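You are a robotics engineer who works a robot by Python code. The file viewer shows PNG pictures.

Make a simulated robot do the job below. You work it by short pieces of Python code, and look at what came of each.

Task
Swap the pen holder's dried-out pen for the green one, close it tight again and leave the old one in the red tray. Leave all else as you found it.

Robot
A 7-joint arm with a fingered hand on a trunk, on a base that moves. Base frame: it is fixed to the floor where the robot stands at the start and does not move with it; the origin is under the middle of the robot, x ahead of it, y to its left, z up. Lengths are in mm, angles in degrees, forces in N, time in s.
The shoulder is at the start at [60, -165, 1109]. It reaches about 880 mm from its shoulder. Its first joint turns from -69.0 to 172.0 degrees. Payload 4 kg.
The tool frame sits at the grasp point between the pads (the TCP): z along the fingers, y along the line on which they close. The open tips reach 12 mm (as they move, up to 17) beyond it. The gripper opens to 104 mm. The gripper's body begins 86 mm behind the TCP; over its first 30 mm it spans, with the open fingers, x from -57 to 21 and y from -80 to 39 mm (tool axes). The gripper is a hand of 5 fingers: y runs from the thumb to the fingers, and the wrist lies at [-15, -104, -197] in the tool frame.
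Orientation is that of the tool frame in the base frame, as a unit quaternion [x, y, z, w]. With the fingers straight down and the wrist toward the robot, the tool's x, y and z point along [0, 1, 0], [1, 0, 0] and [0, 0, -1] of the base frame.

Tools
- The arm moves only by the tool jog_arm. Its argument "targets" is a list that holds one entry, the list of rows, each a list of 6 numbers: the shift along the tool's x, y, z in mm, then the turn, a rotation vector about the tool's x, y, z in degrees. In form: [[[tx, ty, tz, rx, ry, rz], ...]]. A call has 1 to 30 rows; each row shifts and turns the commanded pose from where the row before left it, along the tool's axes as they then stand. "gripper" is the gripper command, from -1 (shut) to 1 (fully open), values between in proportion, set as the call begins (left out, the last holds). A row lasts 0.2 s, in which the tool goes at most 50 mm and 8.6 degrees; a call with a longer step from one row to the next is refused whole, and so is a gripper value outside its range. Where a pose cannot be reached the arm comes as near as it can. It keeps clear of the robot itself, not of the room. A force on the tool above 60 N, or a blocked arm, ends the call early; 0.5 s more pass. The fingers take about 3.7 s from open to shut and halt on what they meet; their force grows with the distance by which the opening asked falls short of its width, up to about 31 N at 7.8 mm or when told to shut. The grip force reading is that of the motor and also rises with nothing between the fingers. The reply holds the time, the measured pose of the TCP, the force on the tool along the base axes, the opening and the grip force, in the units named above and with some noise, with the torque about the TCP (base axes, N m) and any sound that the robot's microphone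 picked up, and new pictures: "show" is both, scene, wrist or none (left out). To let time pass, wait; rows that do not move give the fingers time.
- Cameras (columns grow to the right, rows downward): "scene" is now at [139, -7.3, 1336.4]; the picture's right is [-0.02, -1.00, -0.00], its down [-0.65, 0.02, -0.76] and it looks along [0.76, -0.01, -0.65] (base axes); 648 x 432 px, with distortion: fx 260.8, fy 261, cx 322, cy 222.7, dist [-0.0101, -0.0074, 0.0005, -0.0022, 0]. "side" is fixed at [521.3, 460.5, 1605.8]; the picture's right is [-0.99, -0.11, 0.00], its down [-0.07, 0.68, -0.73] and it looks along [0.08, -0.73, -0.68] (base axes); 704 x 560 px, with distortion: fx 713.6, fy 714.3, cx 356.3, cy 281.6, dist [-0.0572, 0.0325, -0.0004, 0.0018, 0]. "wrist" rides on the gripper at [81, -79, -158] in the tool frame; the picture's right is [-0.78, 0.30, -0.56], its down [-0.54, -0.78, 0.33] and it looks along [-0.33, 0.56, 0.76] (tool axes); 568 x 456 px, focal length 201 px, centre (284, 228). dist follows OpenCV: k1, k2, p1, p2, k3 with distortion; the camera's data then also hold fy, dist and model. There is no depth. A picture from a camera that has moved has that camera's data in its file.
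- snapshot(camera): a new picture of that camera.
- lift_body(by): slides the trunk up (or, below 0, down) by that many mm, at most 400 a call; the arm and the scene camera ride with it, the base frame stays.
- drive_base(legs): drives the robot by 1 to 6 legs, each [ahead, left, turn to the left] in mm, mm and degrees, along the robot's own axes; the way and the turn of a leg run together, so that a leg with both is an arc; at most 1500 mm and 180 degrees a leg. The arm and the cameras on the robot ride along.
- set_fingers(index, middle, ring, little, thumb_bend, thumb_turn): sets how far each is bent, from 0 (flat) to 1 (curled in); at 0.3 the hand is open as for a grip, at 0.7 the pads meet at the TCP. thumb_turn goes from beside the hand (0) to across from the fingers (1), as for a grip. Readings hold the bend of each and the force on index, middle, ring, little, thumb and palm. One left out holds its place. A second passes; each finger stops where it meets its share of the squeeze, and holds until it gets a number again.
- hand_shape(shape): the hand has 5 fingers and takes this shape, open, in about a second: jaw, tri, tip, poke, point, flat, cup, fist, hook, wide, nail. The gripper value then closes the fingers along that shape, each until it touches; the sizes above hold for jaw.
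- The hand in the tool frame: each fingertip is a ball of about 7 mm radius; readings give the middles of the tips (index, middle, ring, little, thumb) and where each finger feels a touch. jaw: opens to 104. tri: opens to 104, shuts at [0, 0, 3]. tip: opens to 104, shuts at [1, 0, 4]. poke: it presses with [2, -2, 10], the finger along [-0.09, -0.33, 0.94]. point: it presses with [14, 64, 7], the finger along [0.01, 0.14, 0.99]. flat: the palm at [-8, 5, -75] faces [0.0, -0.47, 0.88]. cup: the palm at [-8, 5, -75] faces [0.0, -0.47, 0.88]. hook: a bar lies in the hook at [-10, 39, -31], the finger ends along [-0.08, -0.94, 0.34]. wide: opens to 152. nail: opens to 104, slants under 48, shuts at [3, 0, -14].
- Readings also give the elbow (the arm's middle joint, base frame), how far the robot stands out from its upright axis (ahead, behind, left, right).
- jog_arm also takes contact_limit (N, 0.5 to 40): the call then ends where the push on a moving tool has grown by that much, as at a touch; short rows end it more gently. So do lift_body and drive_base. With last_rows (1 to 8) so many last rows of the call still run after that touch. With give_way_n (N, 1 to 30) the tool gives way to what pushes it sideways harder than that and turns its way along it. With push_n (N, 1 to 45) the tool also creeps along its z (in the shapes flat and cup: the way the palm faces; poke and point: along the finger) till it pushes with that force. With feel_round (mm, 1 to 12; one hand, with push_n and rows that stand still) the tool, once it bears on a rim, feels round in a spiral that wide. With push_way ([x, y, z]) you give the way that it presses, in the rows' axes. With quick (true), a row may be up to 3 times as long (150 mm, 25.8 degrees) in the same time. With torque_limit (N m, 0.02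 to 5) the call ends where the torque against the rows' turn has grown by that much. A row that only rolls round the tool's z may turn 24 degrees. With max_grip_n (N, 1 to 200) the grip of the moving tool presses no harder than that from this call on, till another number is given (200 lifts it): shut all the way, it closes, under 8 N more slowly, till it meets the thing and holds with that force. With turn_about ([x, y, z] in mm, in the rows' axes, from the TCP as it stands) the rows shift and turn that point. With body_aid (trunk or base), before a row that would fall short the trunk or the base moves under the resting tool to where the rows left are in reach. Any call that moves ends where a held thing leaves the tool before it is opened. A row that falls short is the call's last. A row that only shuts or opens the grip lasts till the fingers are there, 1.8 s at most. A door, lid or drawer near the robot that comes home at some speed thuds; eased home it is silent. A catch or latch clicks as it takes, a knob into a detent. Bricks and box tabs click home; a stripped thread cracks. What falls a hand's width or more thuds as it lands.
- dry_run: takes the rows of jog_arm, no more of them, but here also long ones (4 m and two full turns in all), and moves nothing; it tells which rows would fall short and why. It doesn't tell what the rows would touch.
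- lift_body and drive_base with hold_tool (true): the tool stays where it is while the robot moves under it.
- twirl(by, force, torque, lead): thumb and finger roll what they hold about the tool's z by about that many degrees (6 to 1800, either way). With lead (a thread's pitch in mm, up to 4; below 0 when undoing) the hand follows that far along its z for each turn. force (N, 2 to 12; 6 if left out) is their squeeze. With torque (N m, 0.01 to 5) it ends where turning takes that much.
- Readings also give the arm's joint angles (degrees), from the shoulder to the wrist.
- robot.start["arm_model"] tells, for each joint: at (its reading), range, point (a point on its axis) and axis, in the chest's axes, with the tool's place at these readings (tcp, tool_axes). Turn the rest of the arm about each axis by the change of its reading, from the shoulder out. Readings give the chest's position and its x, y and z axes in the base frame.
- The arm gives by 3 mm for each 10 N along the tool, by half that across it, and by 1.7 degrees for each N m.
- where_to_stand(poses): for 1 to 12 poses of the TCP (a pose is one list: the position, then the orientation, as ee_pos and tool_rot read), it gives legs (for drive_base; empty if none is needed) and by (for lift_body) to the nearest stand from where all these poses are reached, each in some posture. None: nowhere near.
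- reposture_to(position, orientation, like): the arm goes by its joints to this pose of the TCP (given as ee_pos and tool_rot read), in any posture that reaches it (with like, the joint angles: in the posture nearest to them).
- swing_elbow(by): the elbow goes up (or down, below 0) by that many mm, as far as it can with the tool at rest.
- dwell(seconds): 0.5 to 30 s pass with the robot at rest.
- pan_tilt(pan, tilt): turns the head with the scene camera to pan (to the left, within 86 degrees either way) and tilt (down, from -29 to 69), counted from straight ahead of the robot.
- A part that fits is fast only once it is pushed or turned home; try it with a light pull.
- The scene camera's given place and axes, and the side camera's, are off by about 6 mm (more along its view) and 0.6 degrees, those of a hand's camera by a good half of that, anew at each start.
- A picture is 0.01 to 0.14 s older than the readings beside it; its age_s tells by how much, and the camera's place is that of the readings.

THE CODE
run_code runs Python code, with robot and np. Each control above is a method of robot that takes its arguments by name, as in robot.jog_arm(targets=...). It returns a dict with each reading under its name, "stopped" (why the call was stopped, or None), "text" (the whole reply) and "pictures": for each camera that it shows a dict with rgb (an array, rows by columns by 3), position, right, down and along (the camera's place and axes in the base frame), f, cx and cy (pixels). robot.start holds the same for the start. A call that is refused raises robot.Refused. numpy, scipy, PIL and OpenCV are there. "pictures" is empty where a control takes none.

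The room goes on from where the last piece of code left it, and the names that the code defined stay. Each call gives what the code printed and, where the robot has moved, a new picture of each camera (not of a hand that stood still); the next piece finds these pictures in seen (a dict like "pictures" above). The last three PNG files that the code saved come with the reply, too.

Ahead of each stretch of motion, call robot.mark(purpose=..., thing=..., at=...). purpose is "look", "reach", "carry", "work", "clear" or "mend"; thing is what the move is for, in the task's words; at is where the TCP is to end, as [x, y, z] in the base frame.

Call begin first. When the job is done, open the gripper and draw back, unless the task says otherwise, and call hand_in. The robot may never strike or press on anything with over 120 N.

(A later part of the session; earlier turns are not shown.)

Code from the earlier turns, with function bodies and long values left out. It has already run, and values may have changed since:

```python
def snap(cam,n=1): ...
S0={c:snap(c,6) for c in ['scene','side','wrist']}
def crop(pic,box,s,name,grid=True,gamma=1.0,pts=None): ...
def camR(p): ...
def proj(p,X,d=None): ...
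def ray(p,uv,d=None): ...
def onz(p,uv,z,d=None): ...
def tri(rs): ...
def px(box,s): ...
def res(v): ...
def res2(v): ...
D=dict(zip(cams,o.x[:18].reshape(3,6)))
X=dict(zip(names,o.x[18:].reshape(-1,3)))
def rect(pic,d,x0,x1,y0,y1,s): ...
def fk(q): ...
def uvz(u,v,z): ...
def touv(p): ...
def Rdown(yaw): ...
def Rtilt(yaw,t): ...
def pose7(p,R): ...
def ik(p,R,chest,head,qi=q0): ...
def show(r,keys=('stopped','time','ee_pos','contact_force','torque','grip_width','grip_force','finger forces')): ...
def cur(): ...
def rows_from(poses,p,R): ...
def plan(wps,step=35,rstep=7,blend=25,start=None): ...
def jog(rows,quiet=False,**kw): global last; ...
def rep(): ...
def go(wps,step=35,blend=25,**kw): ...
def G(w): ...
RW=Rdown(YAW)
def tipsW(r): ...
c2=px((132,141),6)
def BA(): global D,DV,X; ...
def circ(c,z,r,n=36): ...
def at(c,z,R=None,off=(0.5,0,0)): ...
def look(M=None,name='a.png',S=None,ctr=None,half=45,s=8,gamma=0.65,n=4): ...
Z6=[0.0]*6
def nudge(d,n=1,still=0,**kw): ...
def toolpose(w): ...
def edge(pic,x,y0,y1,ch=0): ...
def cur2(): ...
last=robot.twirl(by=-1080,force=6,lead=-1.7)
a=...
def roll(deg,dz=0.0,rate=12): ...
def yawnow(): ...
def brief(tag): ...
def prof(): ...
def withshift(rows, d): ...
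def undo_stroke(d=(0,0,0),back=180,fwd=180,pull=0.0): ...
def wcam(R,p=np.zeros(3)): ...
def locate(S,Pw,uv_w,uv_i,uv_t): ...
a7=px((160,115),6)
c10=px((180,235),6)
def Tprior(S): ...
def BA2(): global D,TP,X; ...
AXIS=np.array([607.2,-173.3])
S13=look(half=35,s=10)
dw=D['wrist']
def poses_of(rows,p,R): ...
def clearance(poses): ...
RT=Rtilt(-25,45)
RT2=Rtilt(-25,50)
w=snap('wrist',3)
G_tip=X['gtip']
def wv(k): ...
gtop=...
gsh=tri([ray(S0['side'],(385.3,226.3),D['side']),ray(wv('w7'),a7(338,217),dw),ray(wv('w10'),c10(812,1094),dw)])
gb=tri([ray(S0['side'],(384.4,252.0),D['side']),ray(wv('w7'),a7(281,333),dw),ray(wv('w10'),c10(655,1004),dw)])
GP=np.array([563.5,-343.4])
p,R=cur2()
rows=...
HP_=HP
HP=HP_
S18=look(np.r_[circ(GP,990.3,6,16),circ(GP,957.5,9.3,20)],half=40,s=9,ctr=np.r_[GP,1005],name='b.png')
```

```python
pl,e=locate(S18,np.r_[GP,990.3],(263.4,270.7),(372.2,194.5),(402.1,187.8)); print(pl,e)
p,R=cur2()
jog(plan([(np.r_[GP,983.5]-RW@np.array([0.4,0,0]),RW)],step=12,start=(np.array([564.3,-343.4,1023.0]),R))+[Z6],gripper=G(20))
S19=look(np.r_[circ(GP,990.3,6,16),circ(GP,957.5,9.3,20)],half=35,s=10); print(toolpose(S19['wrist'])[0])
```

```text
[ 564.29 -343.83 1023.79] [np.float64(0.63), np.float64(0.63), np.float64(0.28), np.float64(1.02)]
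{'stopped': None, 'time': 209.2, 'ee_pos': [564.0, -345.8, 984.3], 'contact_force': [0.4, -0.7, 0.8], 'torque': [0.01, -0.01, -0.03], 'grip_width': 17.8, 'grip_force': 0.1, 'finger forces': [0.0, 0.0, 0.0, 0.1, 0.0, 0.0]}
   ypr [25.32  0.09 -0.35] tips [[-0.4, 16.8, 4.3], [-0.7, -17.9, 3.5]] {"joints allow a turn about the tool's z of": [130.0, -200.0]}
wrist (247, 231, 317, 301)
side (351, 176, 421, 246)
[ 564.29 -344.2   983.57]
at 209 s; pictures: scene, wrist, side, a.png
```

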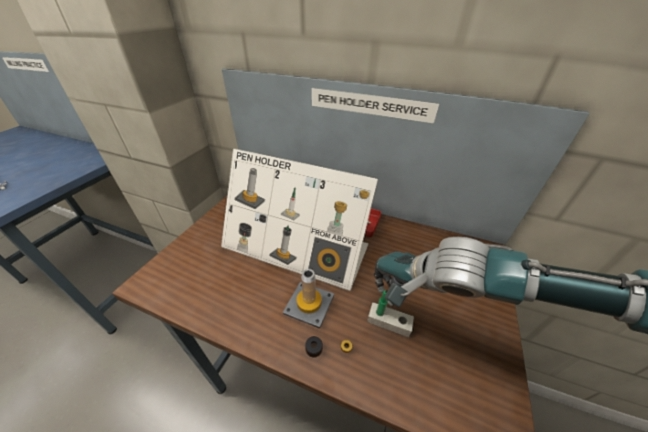

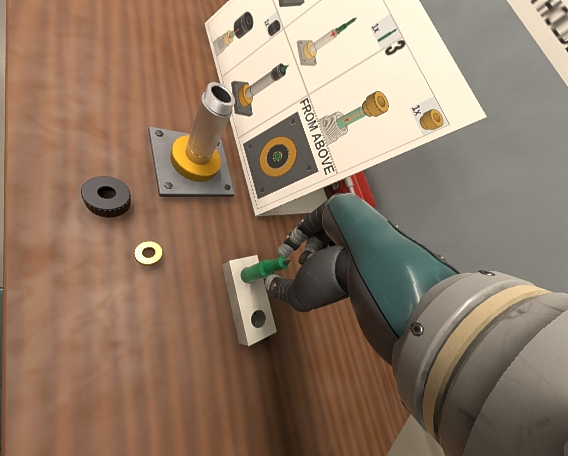

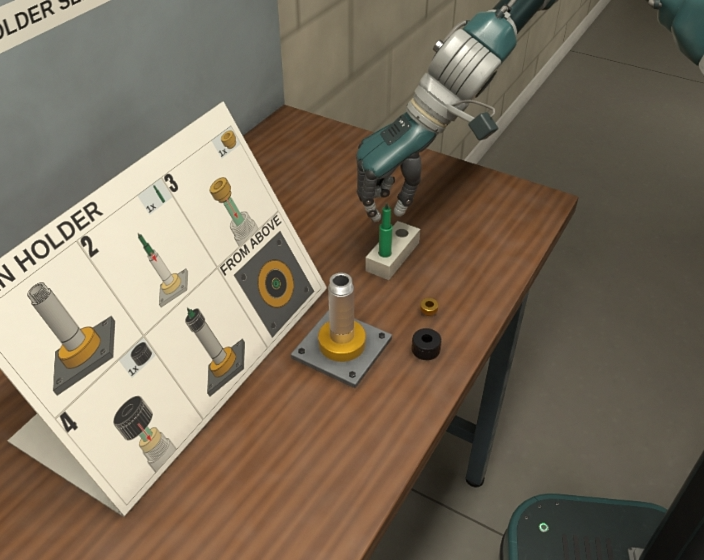

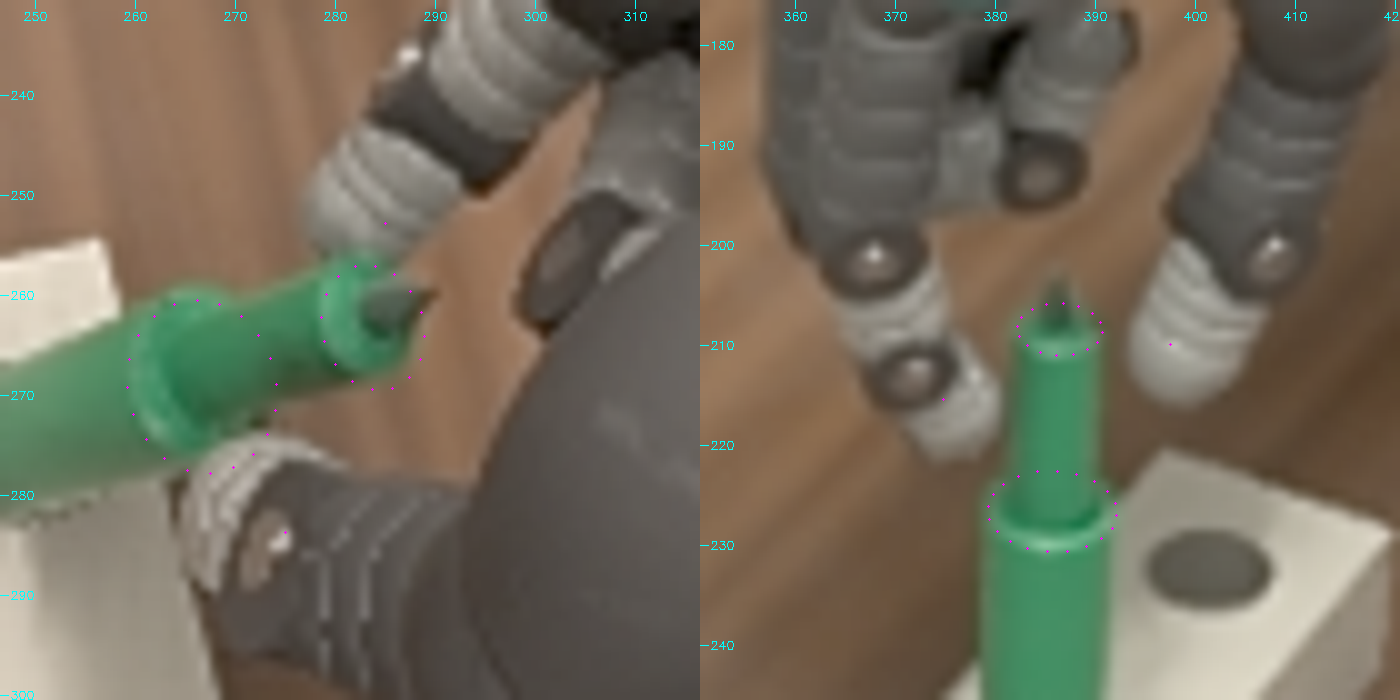

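```python
pl,e=locate(S19,np.r_[GP,990.3],(283.3,261.8),(375.6,216.5),(398.9,210.6)); print(pl,e,RW.T@(np.r_[GP,990.3]-pl))
off=RW.T@(np.r_[GP,990.3]-pl)
jog([[float(np.clip(off[0]-0.2,0,1.8)),float(np.clip(off[1]-0.3,-1,1)),0,0,0,0]],quiet=True); brief('at')
jog([Z6]*2,gripper=-1,max_grip_n=8)
S20=look(np.r_[circ(GP,990.3,6,16),circ(GP,957.5,9.3,20)],half=35,s=10); print(toolpose(S20['wrist'])[0])
```

```text
[ 562.83 -345.02  984.  ] [np.float64(0.69), np.float64(0.69), np.float64(0.8), np.float64(0.89)] [ 1.19  1.29 -6.3 ]
at None t 209.7 p [563.2, -343.1, 984.6] yaw 25 F [0.2, -1.3, 0.1] T [0.05, -0.02, 0.0] w 18.4 ff 0.1 0.1 touch [] {}
{'stopped': None, 'time': 211.2, 'ee_pos': [563.1, -343.1, 984.5], 'contact_force': [0.9, -0.1, 0.8], 'torque': [0.03, -0.02, -0.01], 'grip_width': 7.8, 'grip_force': 8.1, 'finger forces': [7.3, 0.1, 0.0, 0.2, 7.2, 0.0]}
   ypr [25.42 -0.07 -0.32] tips [[1.0, 9.2, 4.2], [0.1, -12.1, 2.8]] {'mean force': [-0.17, 0.05, 0.05], 'touch': [[0.2, 5.0, 4.8], None, None, None, [0.8, -6.1, 3.3]], "joints allow a turn about the tool's z of": [130.0, -200.0]}
wrist (246, 232, 316, 302)
side (352, 177, 422, 247)
[ 564.44 -341.76  984.56]
at 211 s; pictures: scene, wrist, side, a.png
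```

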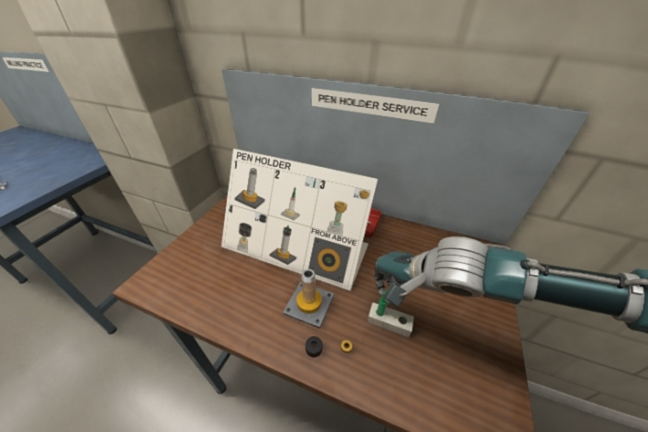

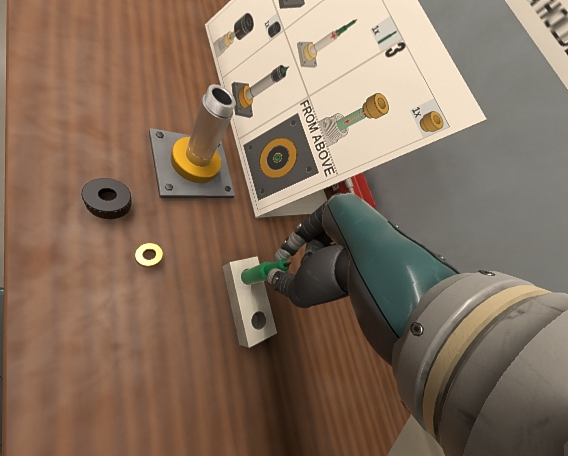

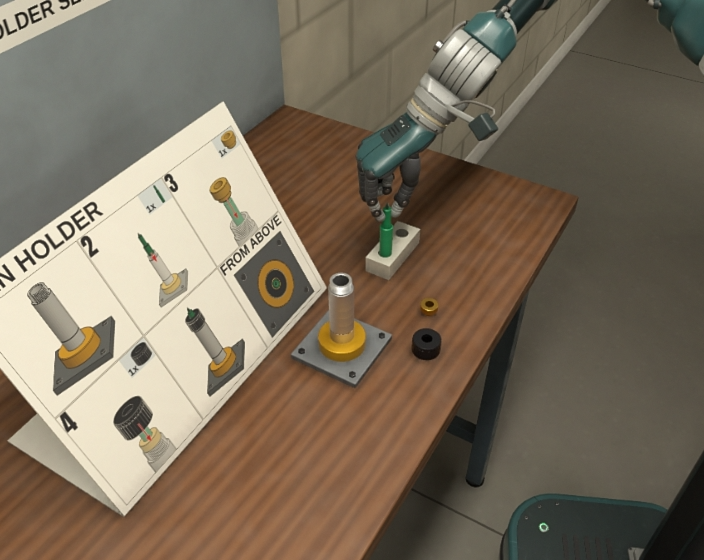

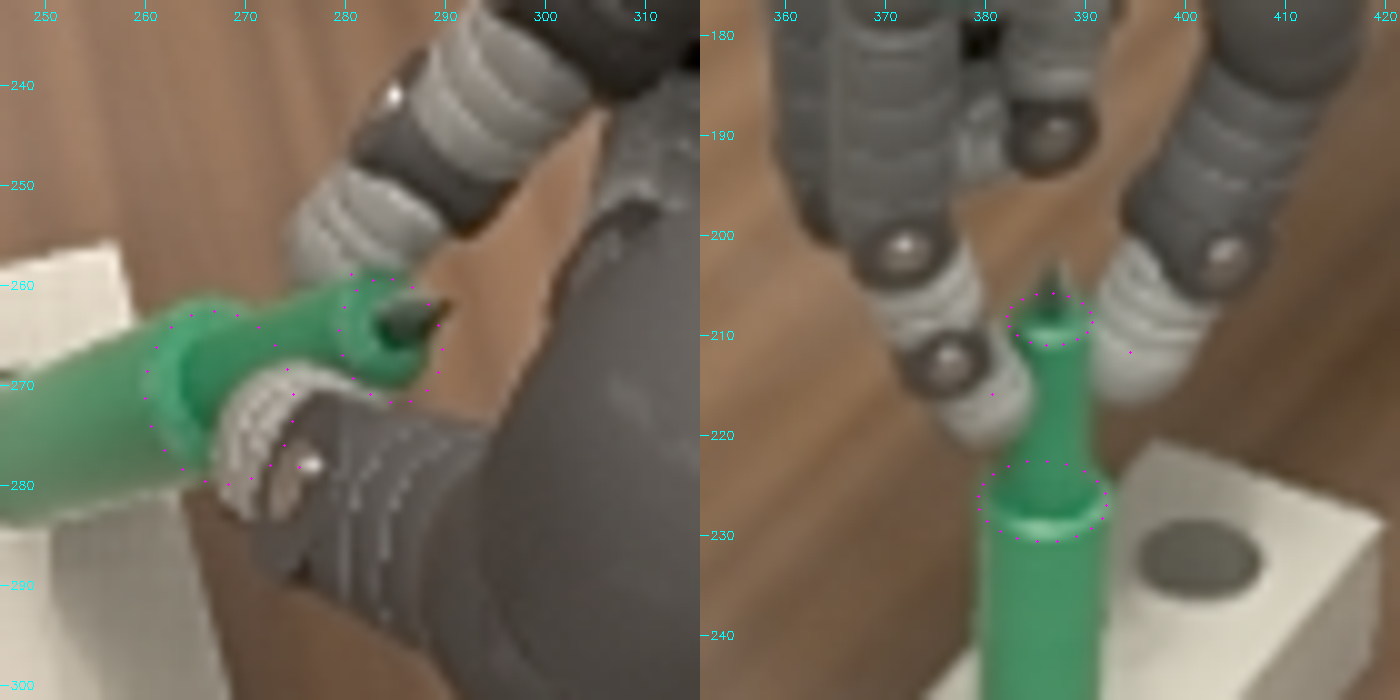

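```python
robot.mark(purpose='carry',thing="green pen",at=[607,-173,1025])
p,R=cur2()
rows=rows_from([(p+[0,0,h],R) for h in (4,12,24,40)],p,R)
p1=p+[0,0,40]
rows+=plan([(np.r_[p[:2]+[8,30],1135],RW),(np.r_[AXIS,1138],RW),(np.r_[AXIS,1116],RW)],step=30,blend=18,start=(p1,R))
jog(rows+[Z6]*2)
S21=look(np.r_[circ(AXIS,1007.2,10.2)],half=55,s=7,ctr=np.array(last['ee_pos'])-[0,0,55],n=6); print(toolpose(S21['wrist'])[0])
_=look(S=S21,half=22,s=16,ctr=np.r_[AXIS,1015],name='b.png')
```

```text
{'stopped': None, 'time': 215.0, 'ee_pos': [605.6, -174.5, 1116.4], 'contact_force': [0.2, -0.3, 0.1], 'torque': [-0.03, 0.02, -0.02], 'grip_width': 5.9, 'grip_force': 8.3, 'finger forces': [7.0, 0.0, 0.0, 0.0, 7.0, 0.0]}
   ypr [24.75 -0.03 -0.16] tips [[1.0, 9.2, 4.2], [0.1, -12.1, 2.8]] {'mean force': [-0.24, -0.46, -0.46], 'touch': [[1.0, 5.5, 4.1], None, None, None, [0.5, -6.2, 3.5]], "joints allow a turn about the tool's z of": [150.0, -200.0]}
wrist (201, 218, 311, 328)
side (287, 190, 397, 300)
[ 604.98 -174.76 1116.94]
wrist (219, 255, 263, 299)
side (319, 253, 363, 297)
at 215 s; pictures: scene, wrist, side, a.png, b.png
```

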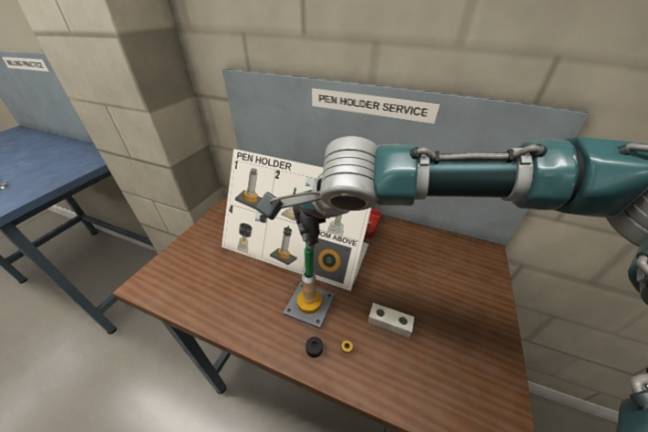

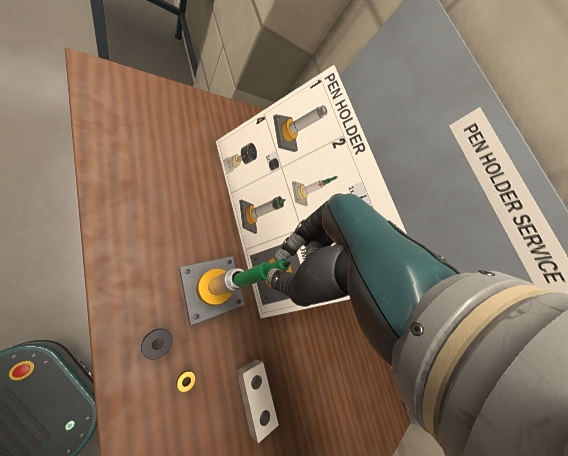

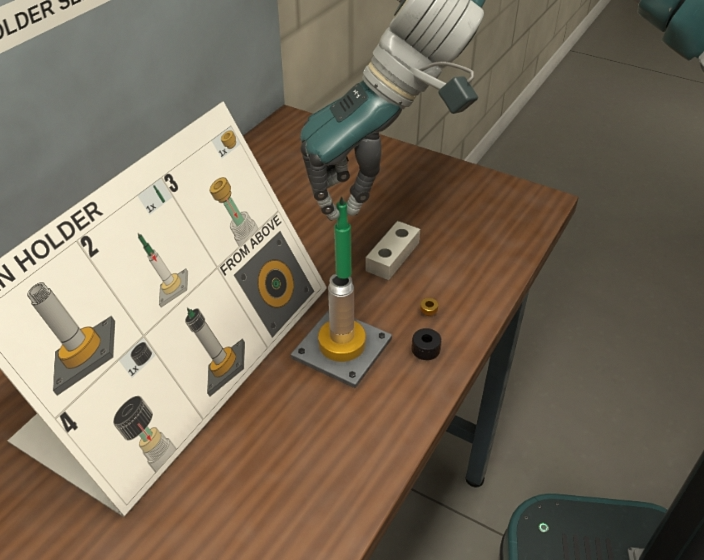

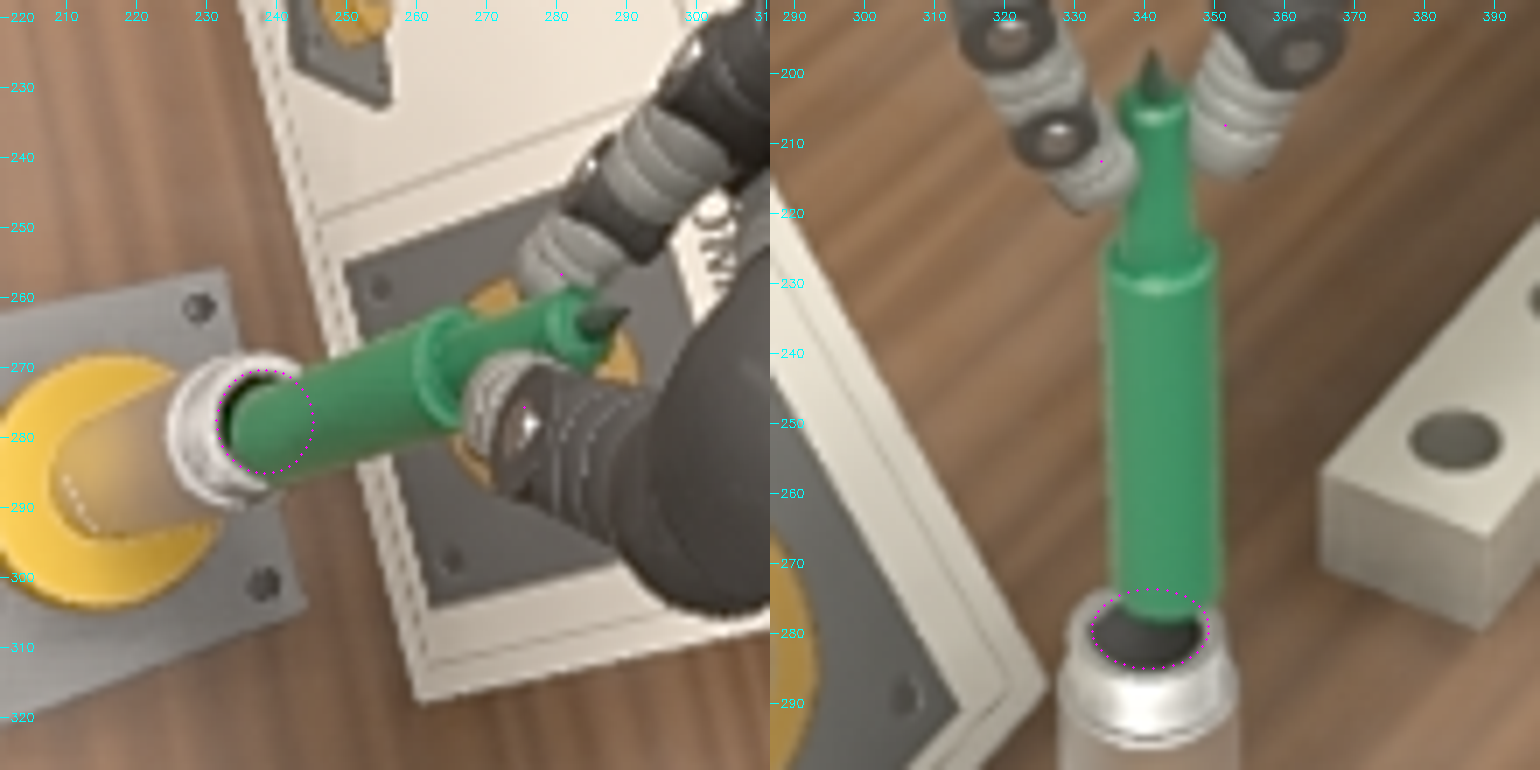

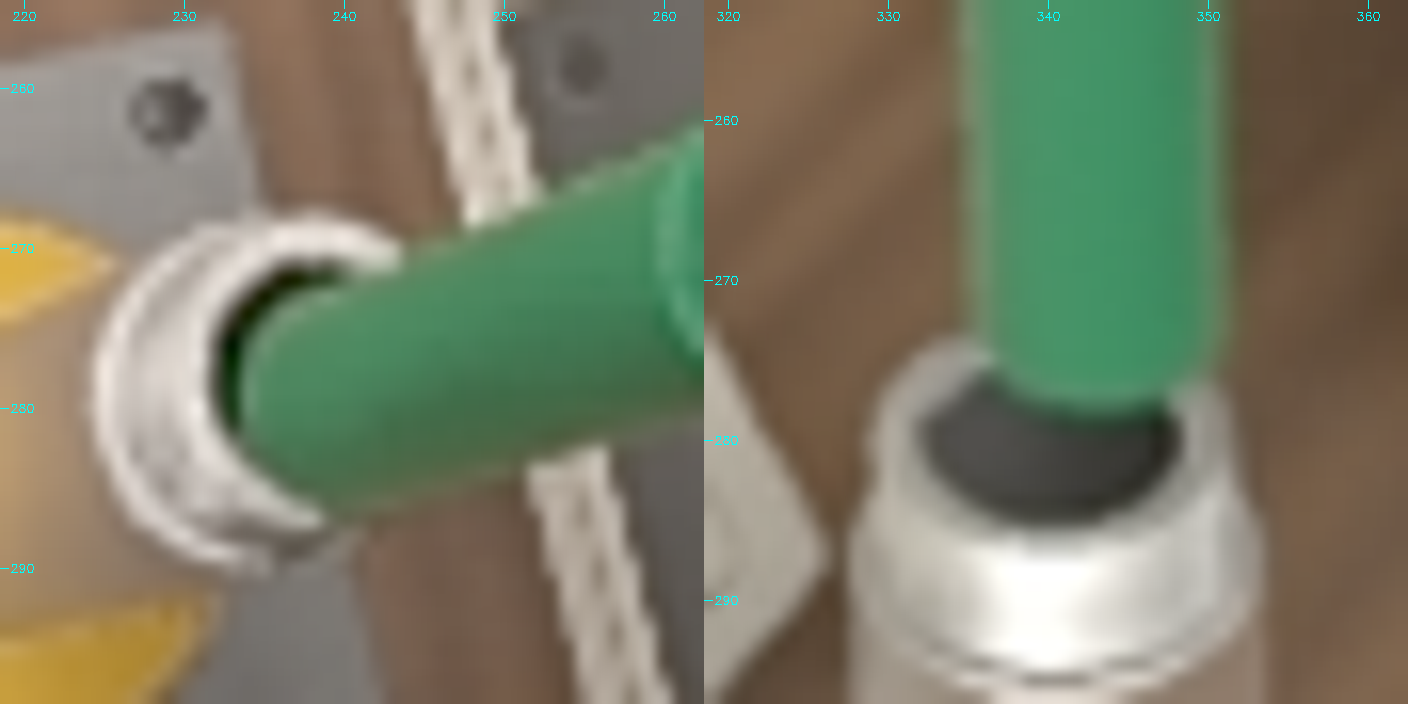

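```python
def rel(S,Pref,wref,sref,wobj,sobj):
    ow=proj(S['wrist'],Pref,dw)[0]-wref; os_=proj(S['side'],Pref,D['side'])[0]-sref
    rs=[ray(S['wrist'],np.array(wobj)+ow,dw),ray(S['side'],np.array(sobj)+os_,D['side'])]; P_=tri(rs)
    return P_-Pref,np.linalg.norm(np.cross(P_-rs[0][0],rs[0][1]))
B0=np.r_[AXIS,1007.2]
d1,e1=rel(S21,B0,(238.7,277.9),(340.2,279.75),(240.0,279.95),(343.35,273.4)); print('butt',d1,e1)
d2,e2=rel(S21,B0,(238.7,277.9),(340.2,279.75),(283.4,264.0),(341.3,203.9)); print('neck top',d2,e2)
nudge([-d1[0],-d1[1],-(d1[2]-3.0)],n=2,still=1)
S22=look(half=22,s=16,ctr=np.r_[AXIS,1015],name='b.png',n=6)
```

```text
butt [-3.82 -1.97  9.06] 0.10701148773204722
neck top [ -2.6   -1.11 114.76] 0.2432532263946014
{'stopped': None, 'time': 215.8, 'ee_pos': [609.7, -172.3, 1110.4], 'contact_force': [0.0, 0.5, -0.1], 'torque': [-0.02, 0.0, -0.01], 'grip_width': 5.9, 'grip_force': 8.4, 'finger forces': [7.1, 0.0, 0.1, 0.1, 7.2, 0.0]}
   ypr [24.75 -0.03 -0.16] tips [[1.0, 9.2, 4.2], [0.1, -12.1, 2.8]] {'touch': [[0.6, 6.5, 3.7], None, None, None, [-0.4, -5.6, 2.9]], "joints allow a turn about the tool's z of": [150.0, -200.0]}
wrist (218, 259, 262, 303)
side (319, 253, 363, 297)
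at 216 s; pictures: scene, wrist, side, b.png
```

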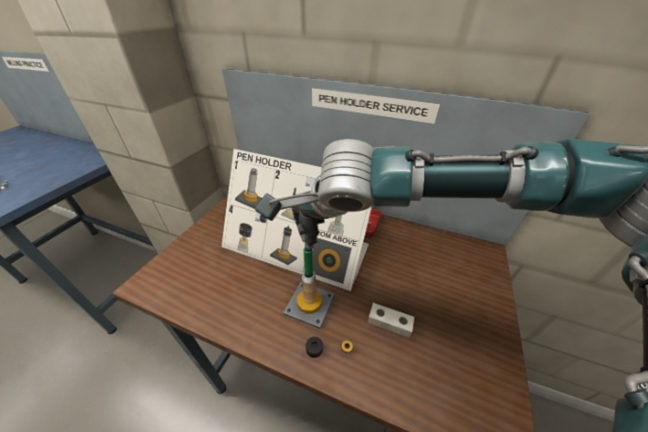

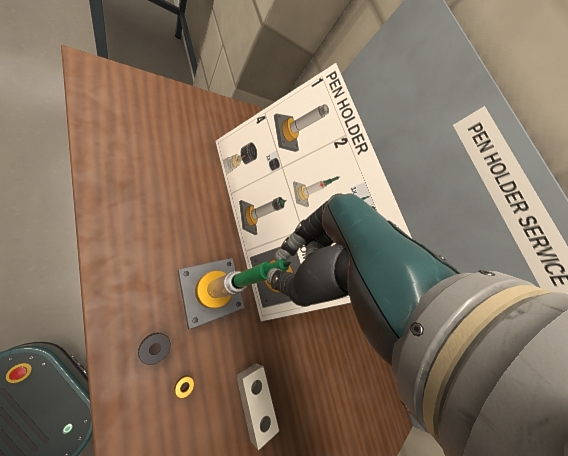

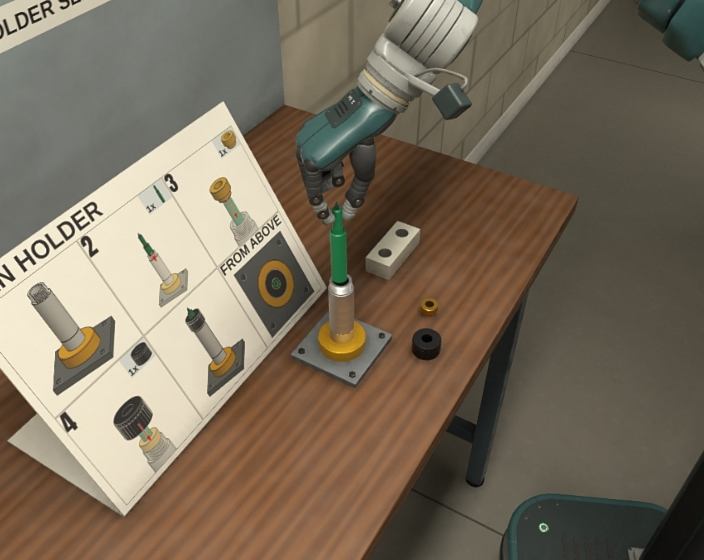

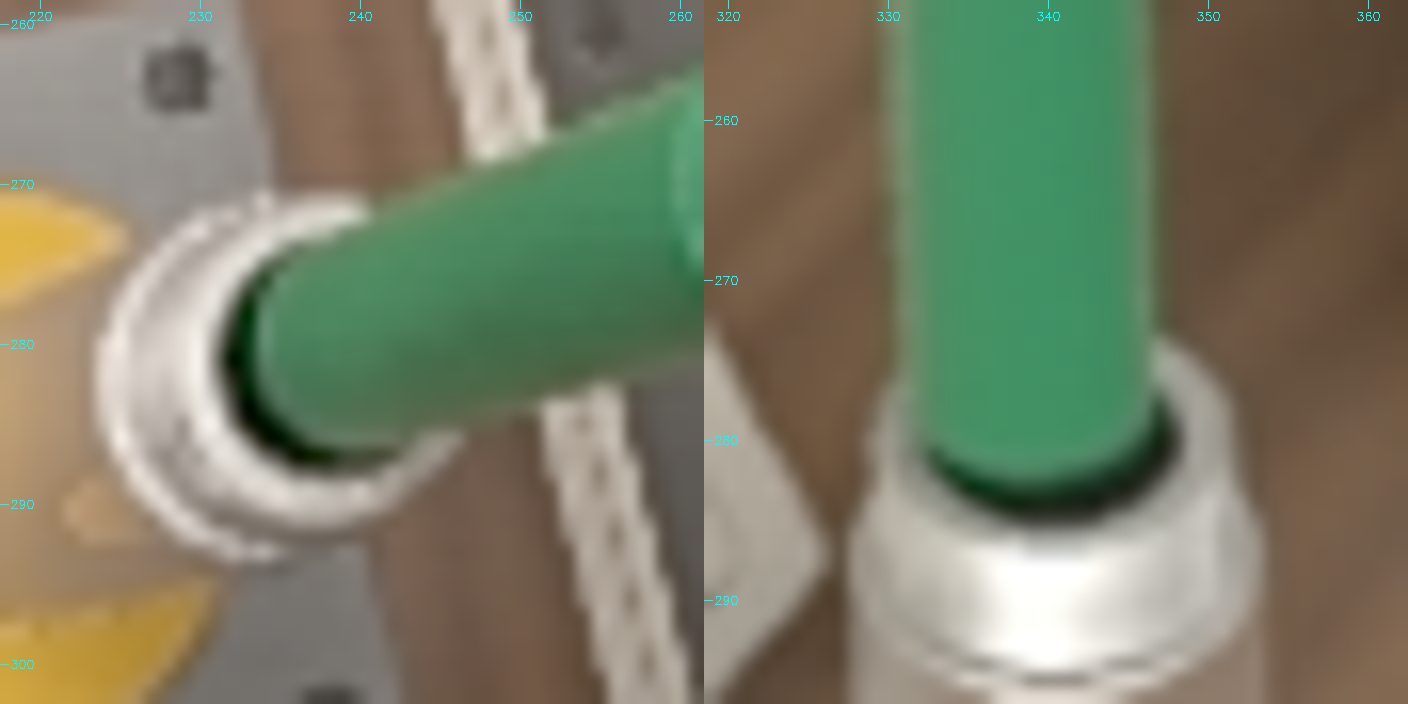

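```python
d1,e1=rel(S22,B0,(238.05,280.7),(340.2,279.75),(240.0,279.85),(339.0,277.6)); print('butt',d1,e1)
p,R=cur(); c0=np.array([-0.75*d1[0],-0.75*d1[1],0])
jog(rows_from([(p+c0+[0,0,-h],R) for h in (0.5,2,3.5,5,7,10,14)],p,R),contact_limit=2.0)
S23=look(half=30,s=12,ctr=np.r_[AXIS,1015],name='b.png',n=3)
```

```text
butt [ 1.54 -0.36  3.15] 0.06616663553940459
{'stopped': None, 'time': 217.9, 'ee_pos': [609.2, -172.1, 1096.7], 'contact_force': [0.8, 0.8, -0.2], 'torque': [0.01, 0.04, -0.01], 'grip_width': 5.9, 'grip_force': 7.2, 'finger forces': [7.1, 0.0, 0.1, 0.0, 7.1, 0.0]}
   ypr [24.75 -0.13 -0.22] tips [[1.0, 9.2, 4.2], [0.1, -12.1, 2.8]] {'touch': [[1.3, 5.7, 4.8], None, None, None, [0.0, -5.0, 3.0]], "joints allow a turn about the tool's z of": [150.0, -200.0]}
wrist (215, 249, 275, 309)
side (311, 245, 371, 305)
at 218 s; pictures: scene, wrist, side, b.png
```

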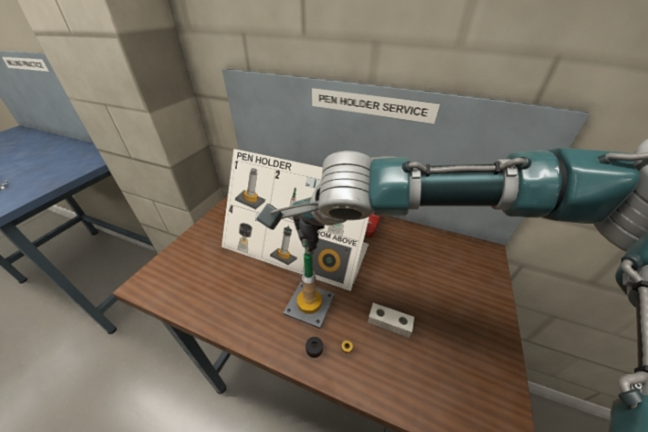

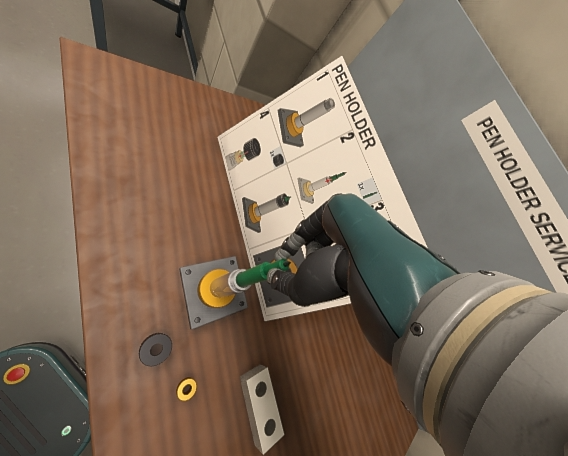

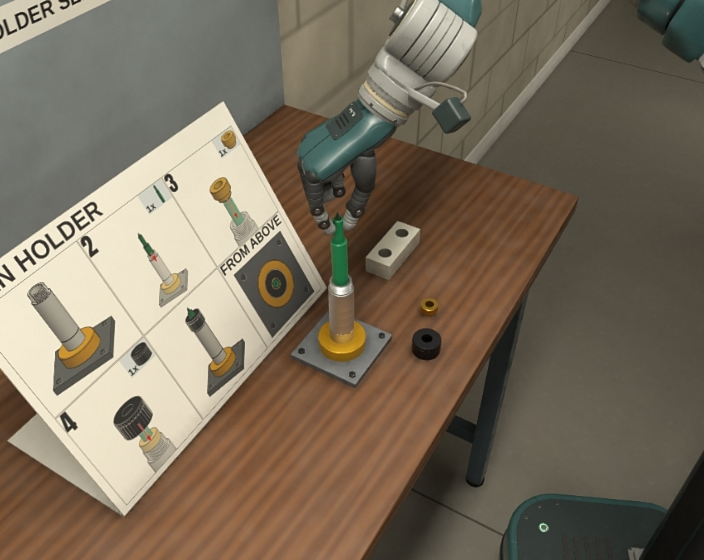

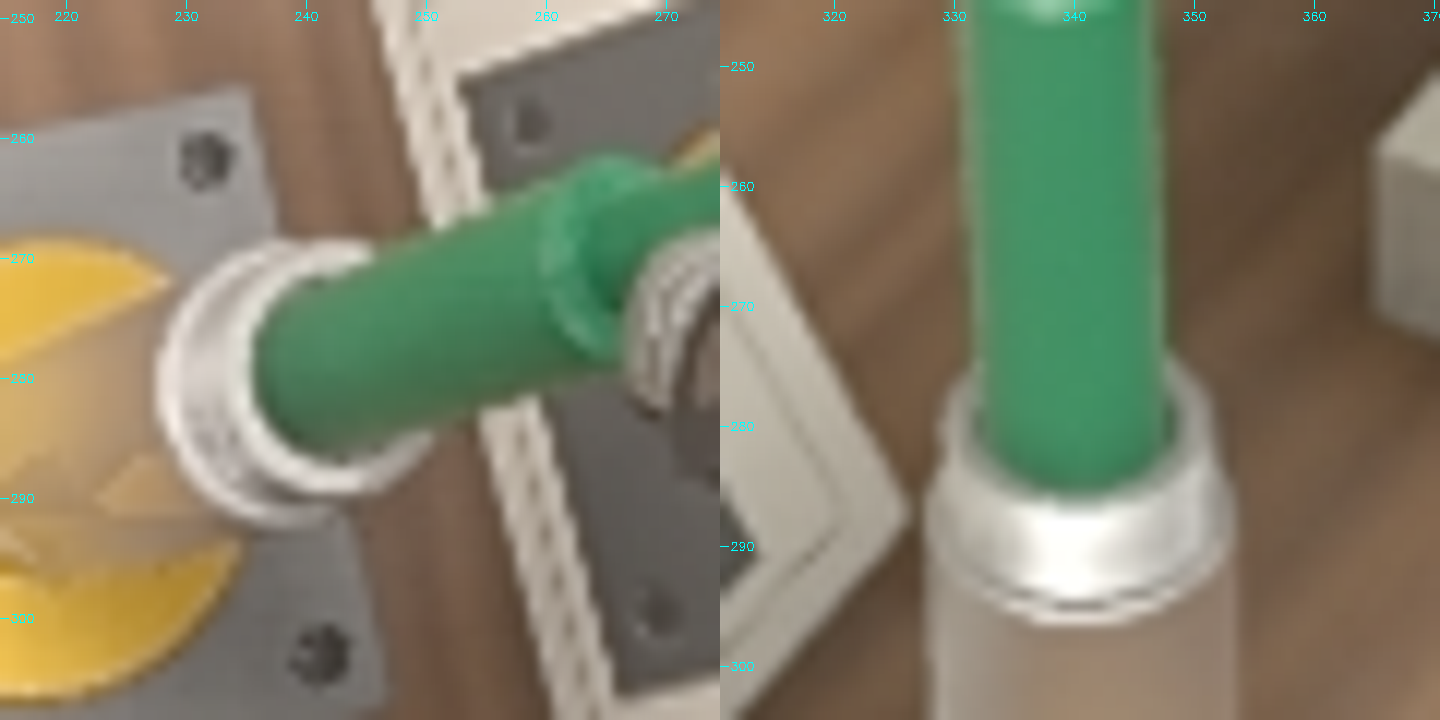

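```python
p,R=cur()
hs=list(np.arange(5,66,5))+[67.5,69,70,71,72,73,74,75]
jog(rows_from([(p+np.array([-1.2,-0.8,0])*min(1,h/60)+[0,0,-h],R) for h in hs],p,R),contact_limit=2.5)
S24=look(np.r_[circ(AXIS,1031.3,6,16),[X['otip']]],half=35,s=10,n=4); print(toolpose(S24['wrist'])[0])
```

```text
{'stopped': "stopped in row 7: the force on the tool changed by as much as was asked; the commanded pose now lies on the row's line, as far along as the tool got", 'time': 219.8, 'ee_pos': [610.3, -171.7, 1069.9], 'contact_force': [-1.0, -0.4, -1.2], 'torque': [0.01, -0.03, 0.02], 'grip_width': 5.9, 'grip_force': 8.5, 'finger forces': [6.1, 0.0, 0.0, 0.0, 7.5, 0.0]}
   ypr [24.75 -0.03 -0.16] tips [[1.0, 9.2, 4.2], [0.1, -12.1, 2.8]] {'touch': [[1.2, 5.9, 3.7], None, None, None, [0.2, -6.0, 3.4]], "joints allow a turn about the tool's z of": [130.0, -200.0], 'stopped in row 7': "the force on the tool changed by as much as was asked; the commanded pose now lies on the row's line, as far along as the tool got"}
wrist (245, 231, 315, 301)
side (302, 206, 372, 276)
[ 611.35 -171.44 1070.67]
at 220 s; pictures: scene, wrist, side, a.png
```

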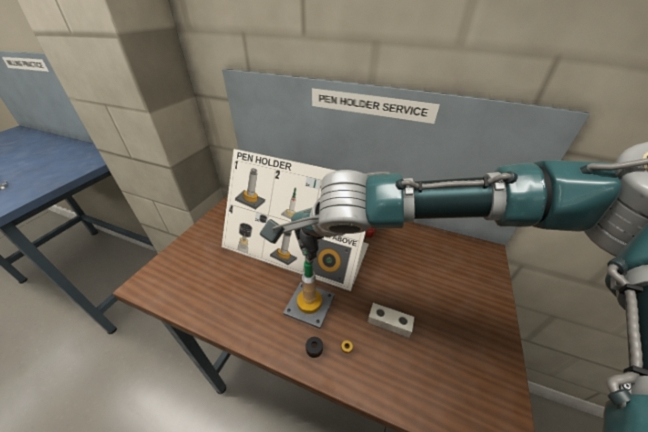

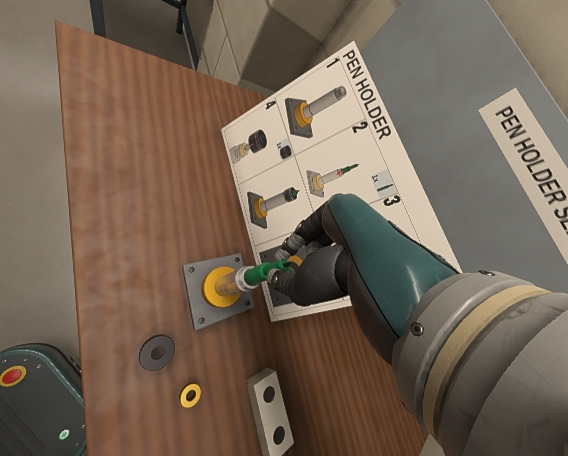

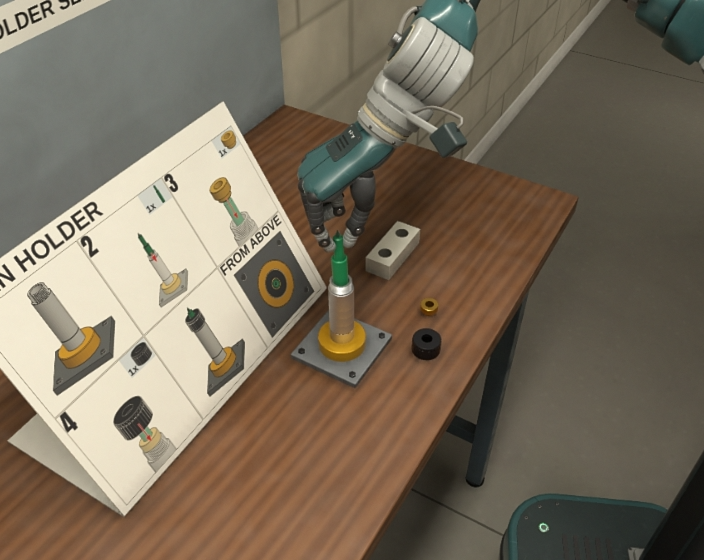

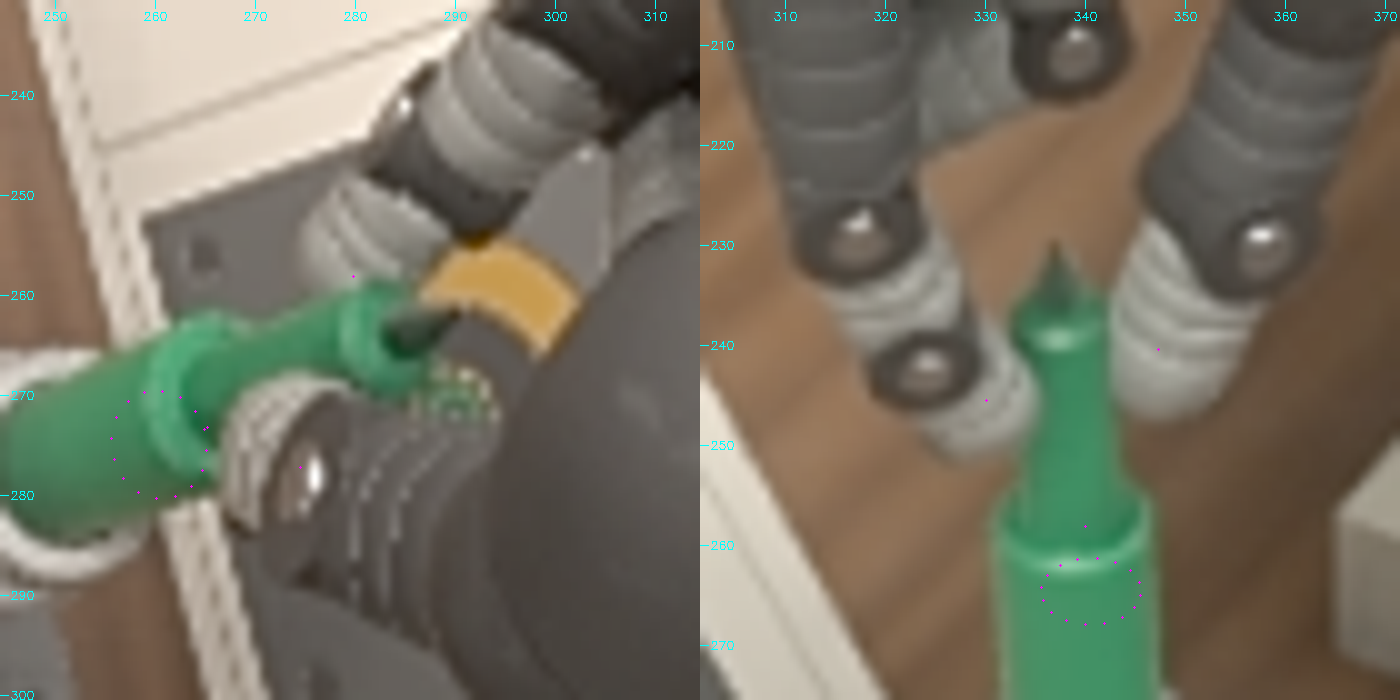

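```python
p,R=cur()
hs=[2,5,10,15,20,25,30,35,39,41.5,43,44,45,46,47,48]
jog(rows_from([(p+np.array([-2.5,-1.2,0])*min(1,h/8)+[0,0,-h],R) for h in hs],p,R),contact_limit=3.5)
S24=look(np.r_[circ(AXIS,1031.3,6,16),[X['otip']]],half=35,s=10,n=4); print(toolpose(S24['wrist'])[0])
```

```text
{'stopped': "stopped in row 16: the force on the tool changed by as much as was asked; the commanded pose now lies on the row's line, as far along as the tool got", 'time': 223.7, 'ee_pos': [607.1, -172.9, 1026.4], 'contact_force': [-0.1, 0.5, 2.5], 'torque': [-0.01, 0.03, -0.02], 'grip_width': 5.9, 'grip_force': 7.6, 'finger forces': [7.4, 0.0, 0.0, 0.0, 7.4, 0.0]}
   ypr [24.75 -0.13 -0.22] tips [[1.0, 9.2, 4.2], [0.1, -12.1, 2.8]] {'touch': [[0.7, 5.4, 3.4], None, None, None, [0.5, -6.5, 2.5]], "joints allow a turn about the tool's z of": [130.0, -210.0], 'stopped in row 16': "the force on the tool changed by as much as was asked; the commanded pose now lies on the row's line, as far along as the tool got"}
wrist (246, 230, 316, 300)
side (306, 233, 376, 303)
[ 607.43 -172.76 1026.17]
at 224 s; pictures: scene, wrist, side, a.png
```

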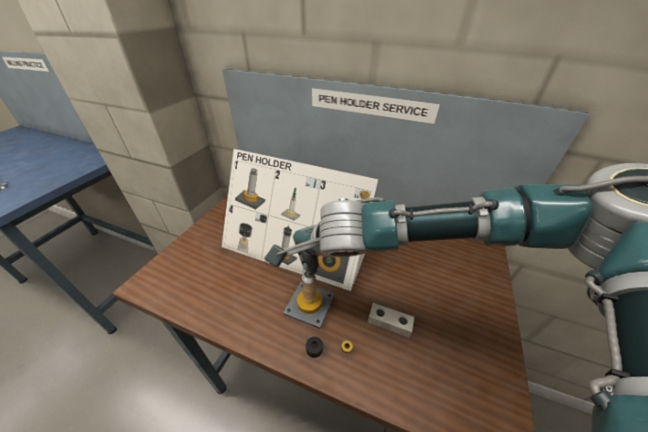

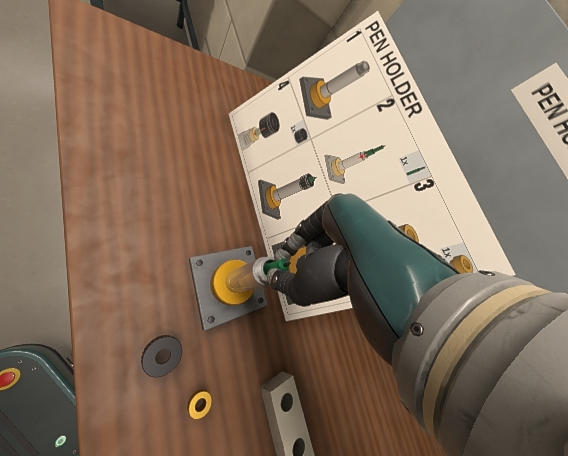

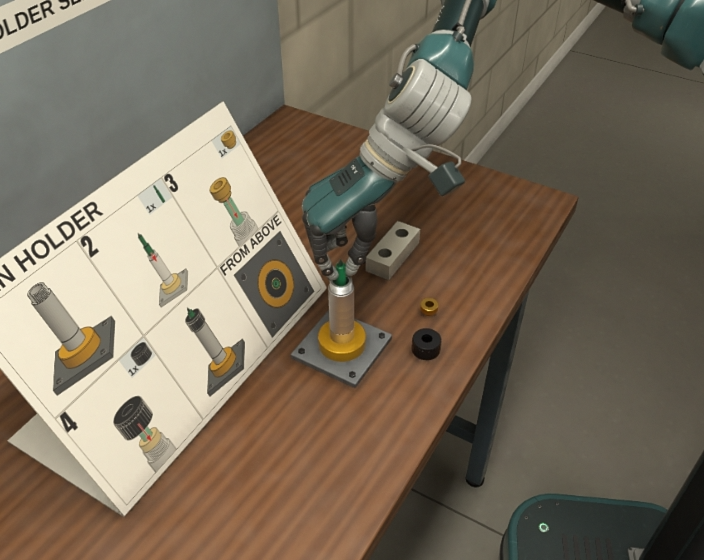

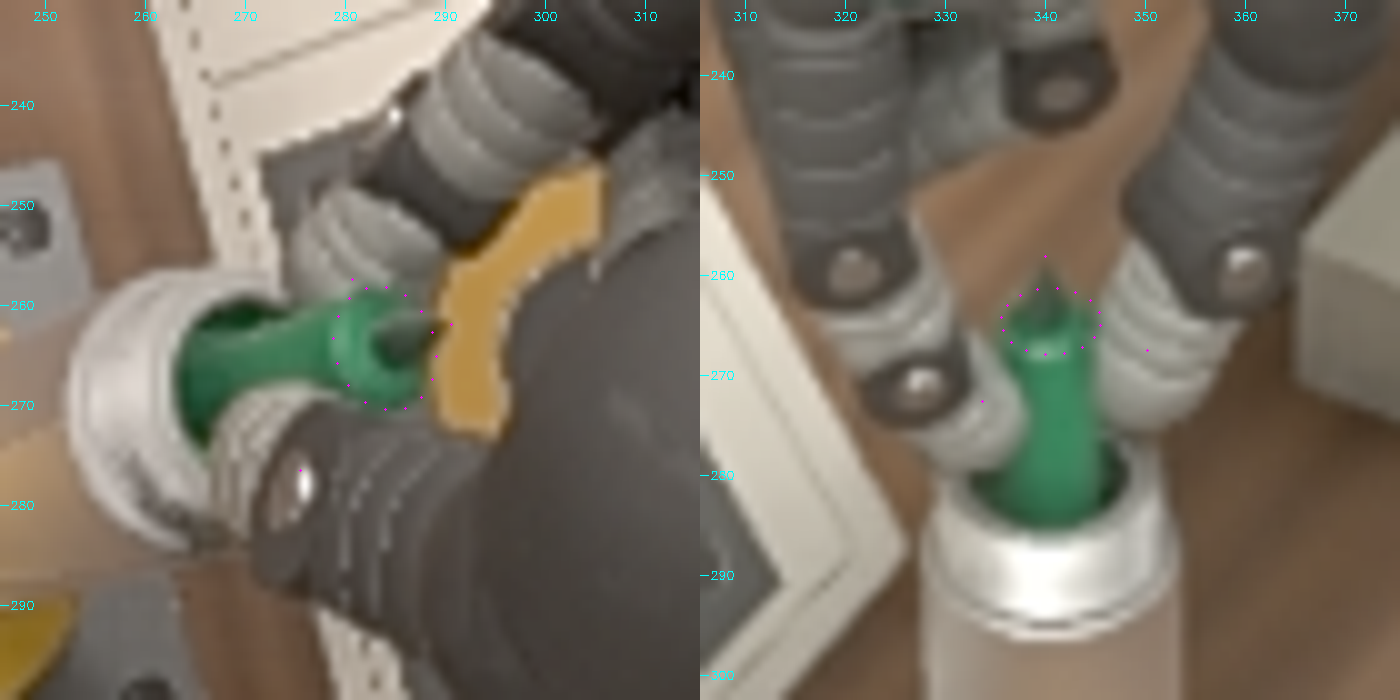

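```python
robot.mark(purpose='clear',thing="green pen",at=[607,-173,1075])
jog([Z6],gripper=G(33),quiet=True); brief('open')
Sg=look(half=35,s=10,name='c.png')
KP=np.array([494.0,-256.1,894.6])
robot.mark(purpose='reach',thing="pen holder's brass collet",at=KP.tolist())
p,R=cur2()
rows=plan([(np.r_[p[:2],1078],RW),(np.r_[KP[:2]+[20,15],1062],RW),(np.r_[KP[:2],970],RW),(np.r_[KP[:2],915],RW)],step=35,blend=15,start=(p,R))
jog(rows+[Z6],quiet=True); brief('over')
p,R=cur2(); print(p)
jog(plan([(KP,RW)],step=10,start=(p,R))+[Z6],contact_limit=4)
S25=look(half=35,s=10,ctr=np.array(S13['r']['ee_pos'])); print(toolpose(S25['wrist'])[0])
```

```text
open None t 225.4 p [607.1, -173.1, 1025.9] yaw 25 F [0.07, -0.04, 0.56] T [0.02, 0.04, 0.05] w 31.9 ff 0.0 0.0 touch [] {}
wrist (246, 230, 316, 300)
side (306, 233, 376, 303)
over None t 228.1 p [495.5, -256.2, 912.9] yaw 25 F [0.8, 0.4, 0.5] T [0.0, -0.03, 0.0] w 31.9 ff 0.0 0.0 touch [] {}
[ 496.08 -256.18  913.57]
{'stopped': None, 'time': 229.4, 'ee_pos': [493.1, -256.1, 893.8], 'contact_force': [0.0, -0.4, 0.2], 'torque': [0.02, -0.02, 0.01], 'grip_width': 31.9, 'grip_force': 0.0, 'finger forces': [0.0, 0.0, 0.0, 0.0, 0.1, 0.0]}
   ypr [25.32  0.06 -0.1 ] tips [[-0.3, 24.3, 3.8], [-0.4, -24.5, 2.5]] {"joints allow a turn about the tool's z of": [100.0, -40.0]}
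wrist (247, 231, 317, 301)
side (394, 269, 464, 339)
[ 493.66 -255.75  893.55]
at 229 s; pictures: scene, wrist, side, c.png, a.png
```

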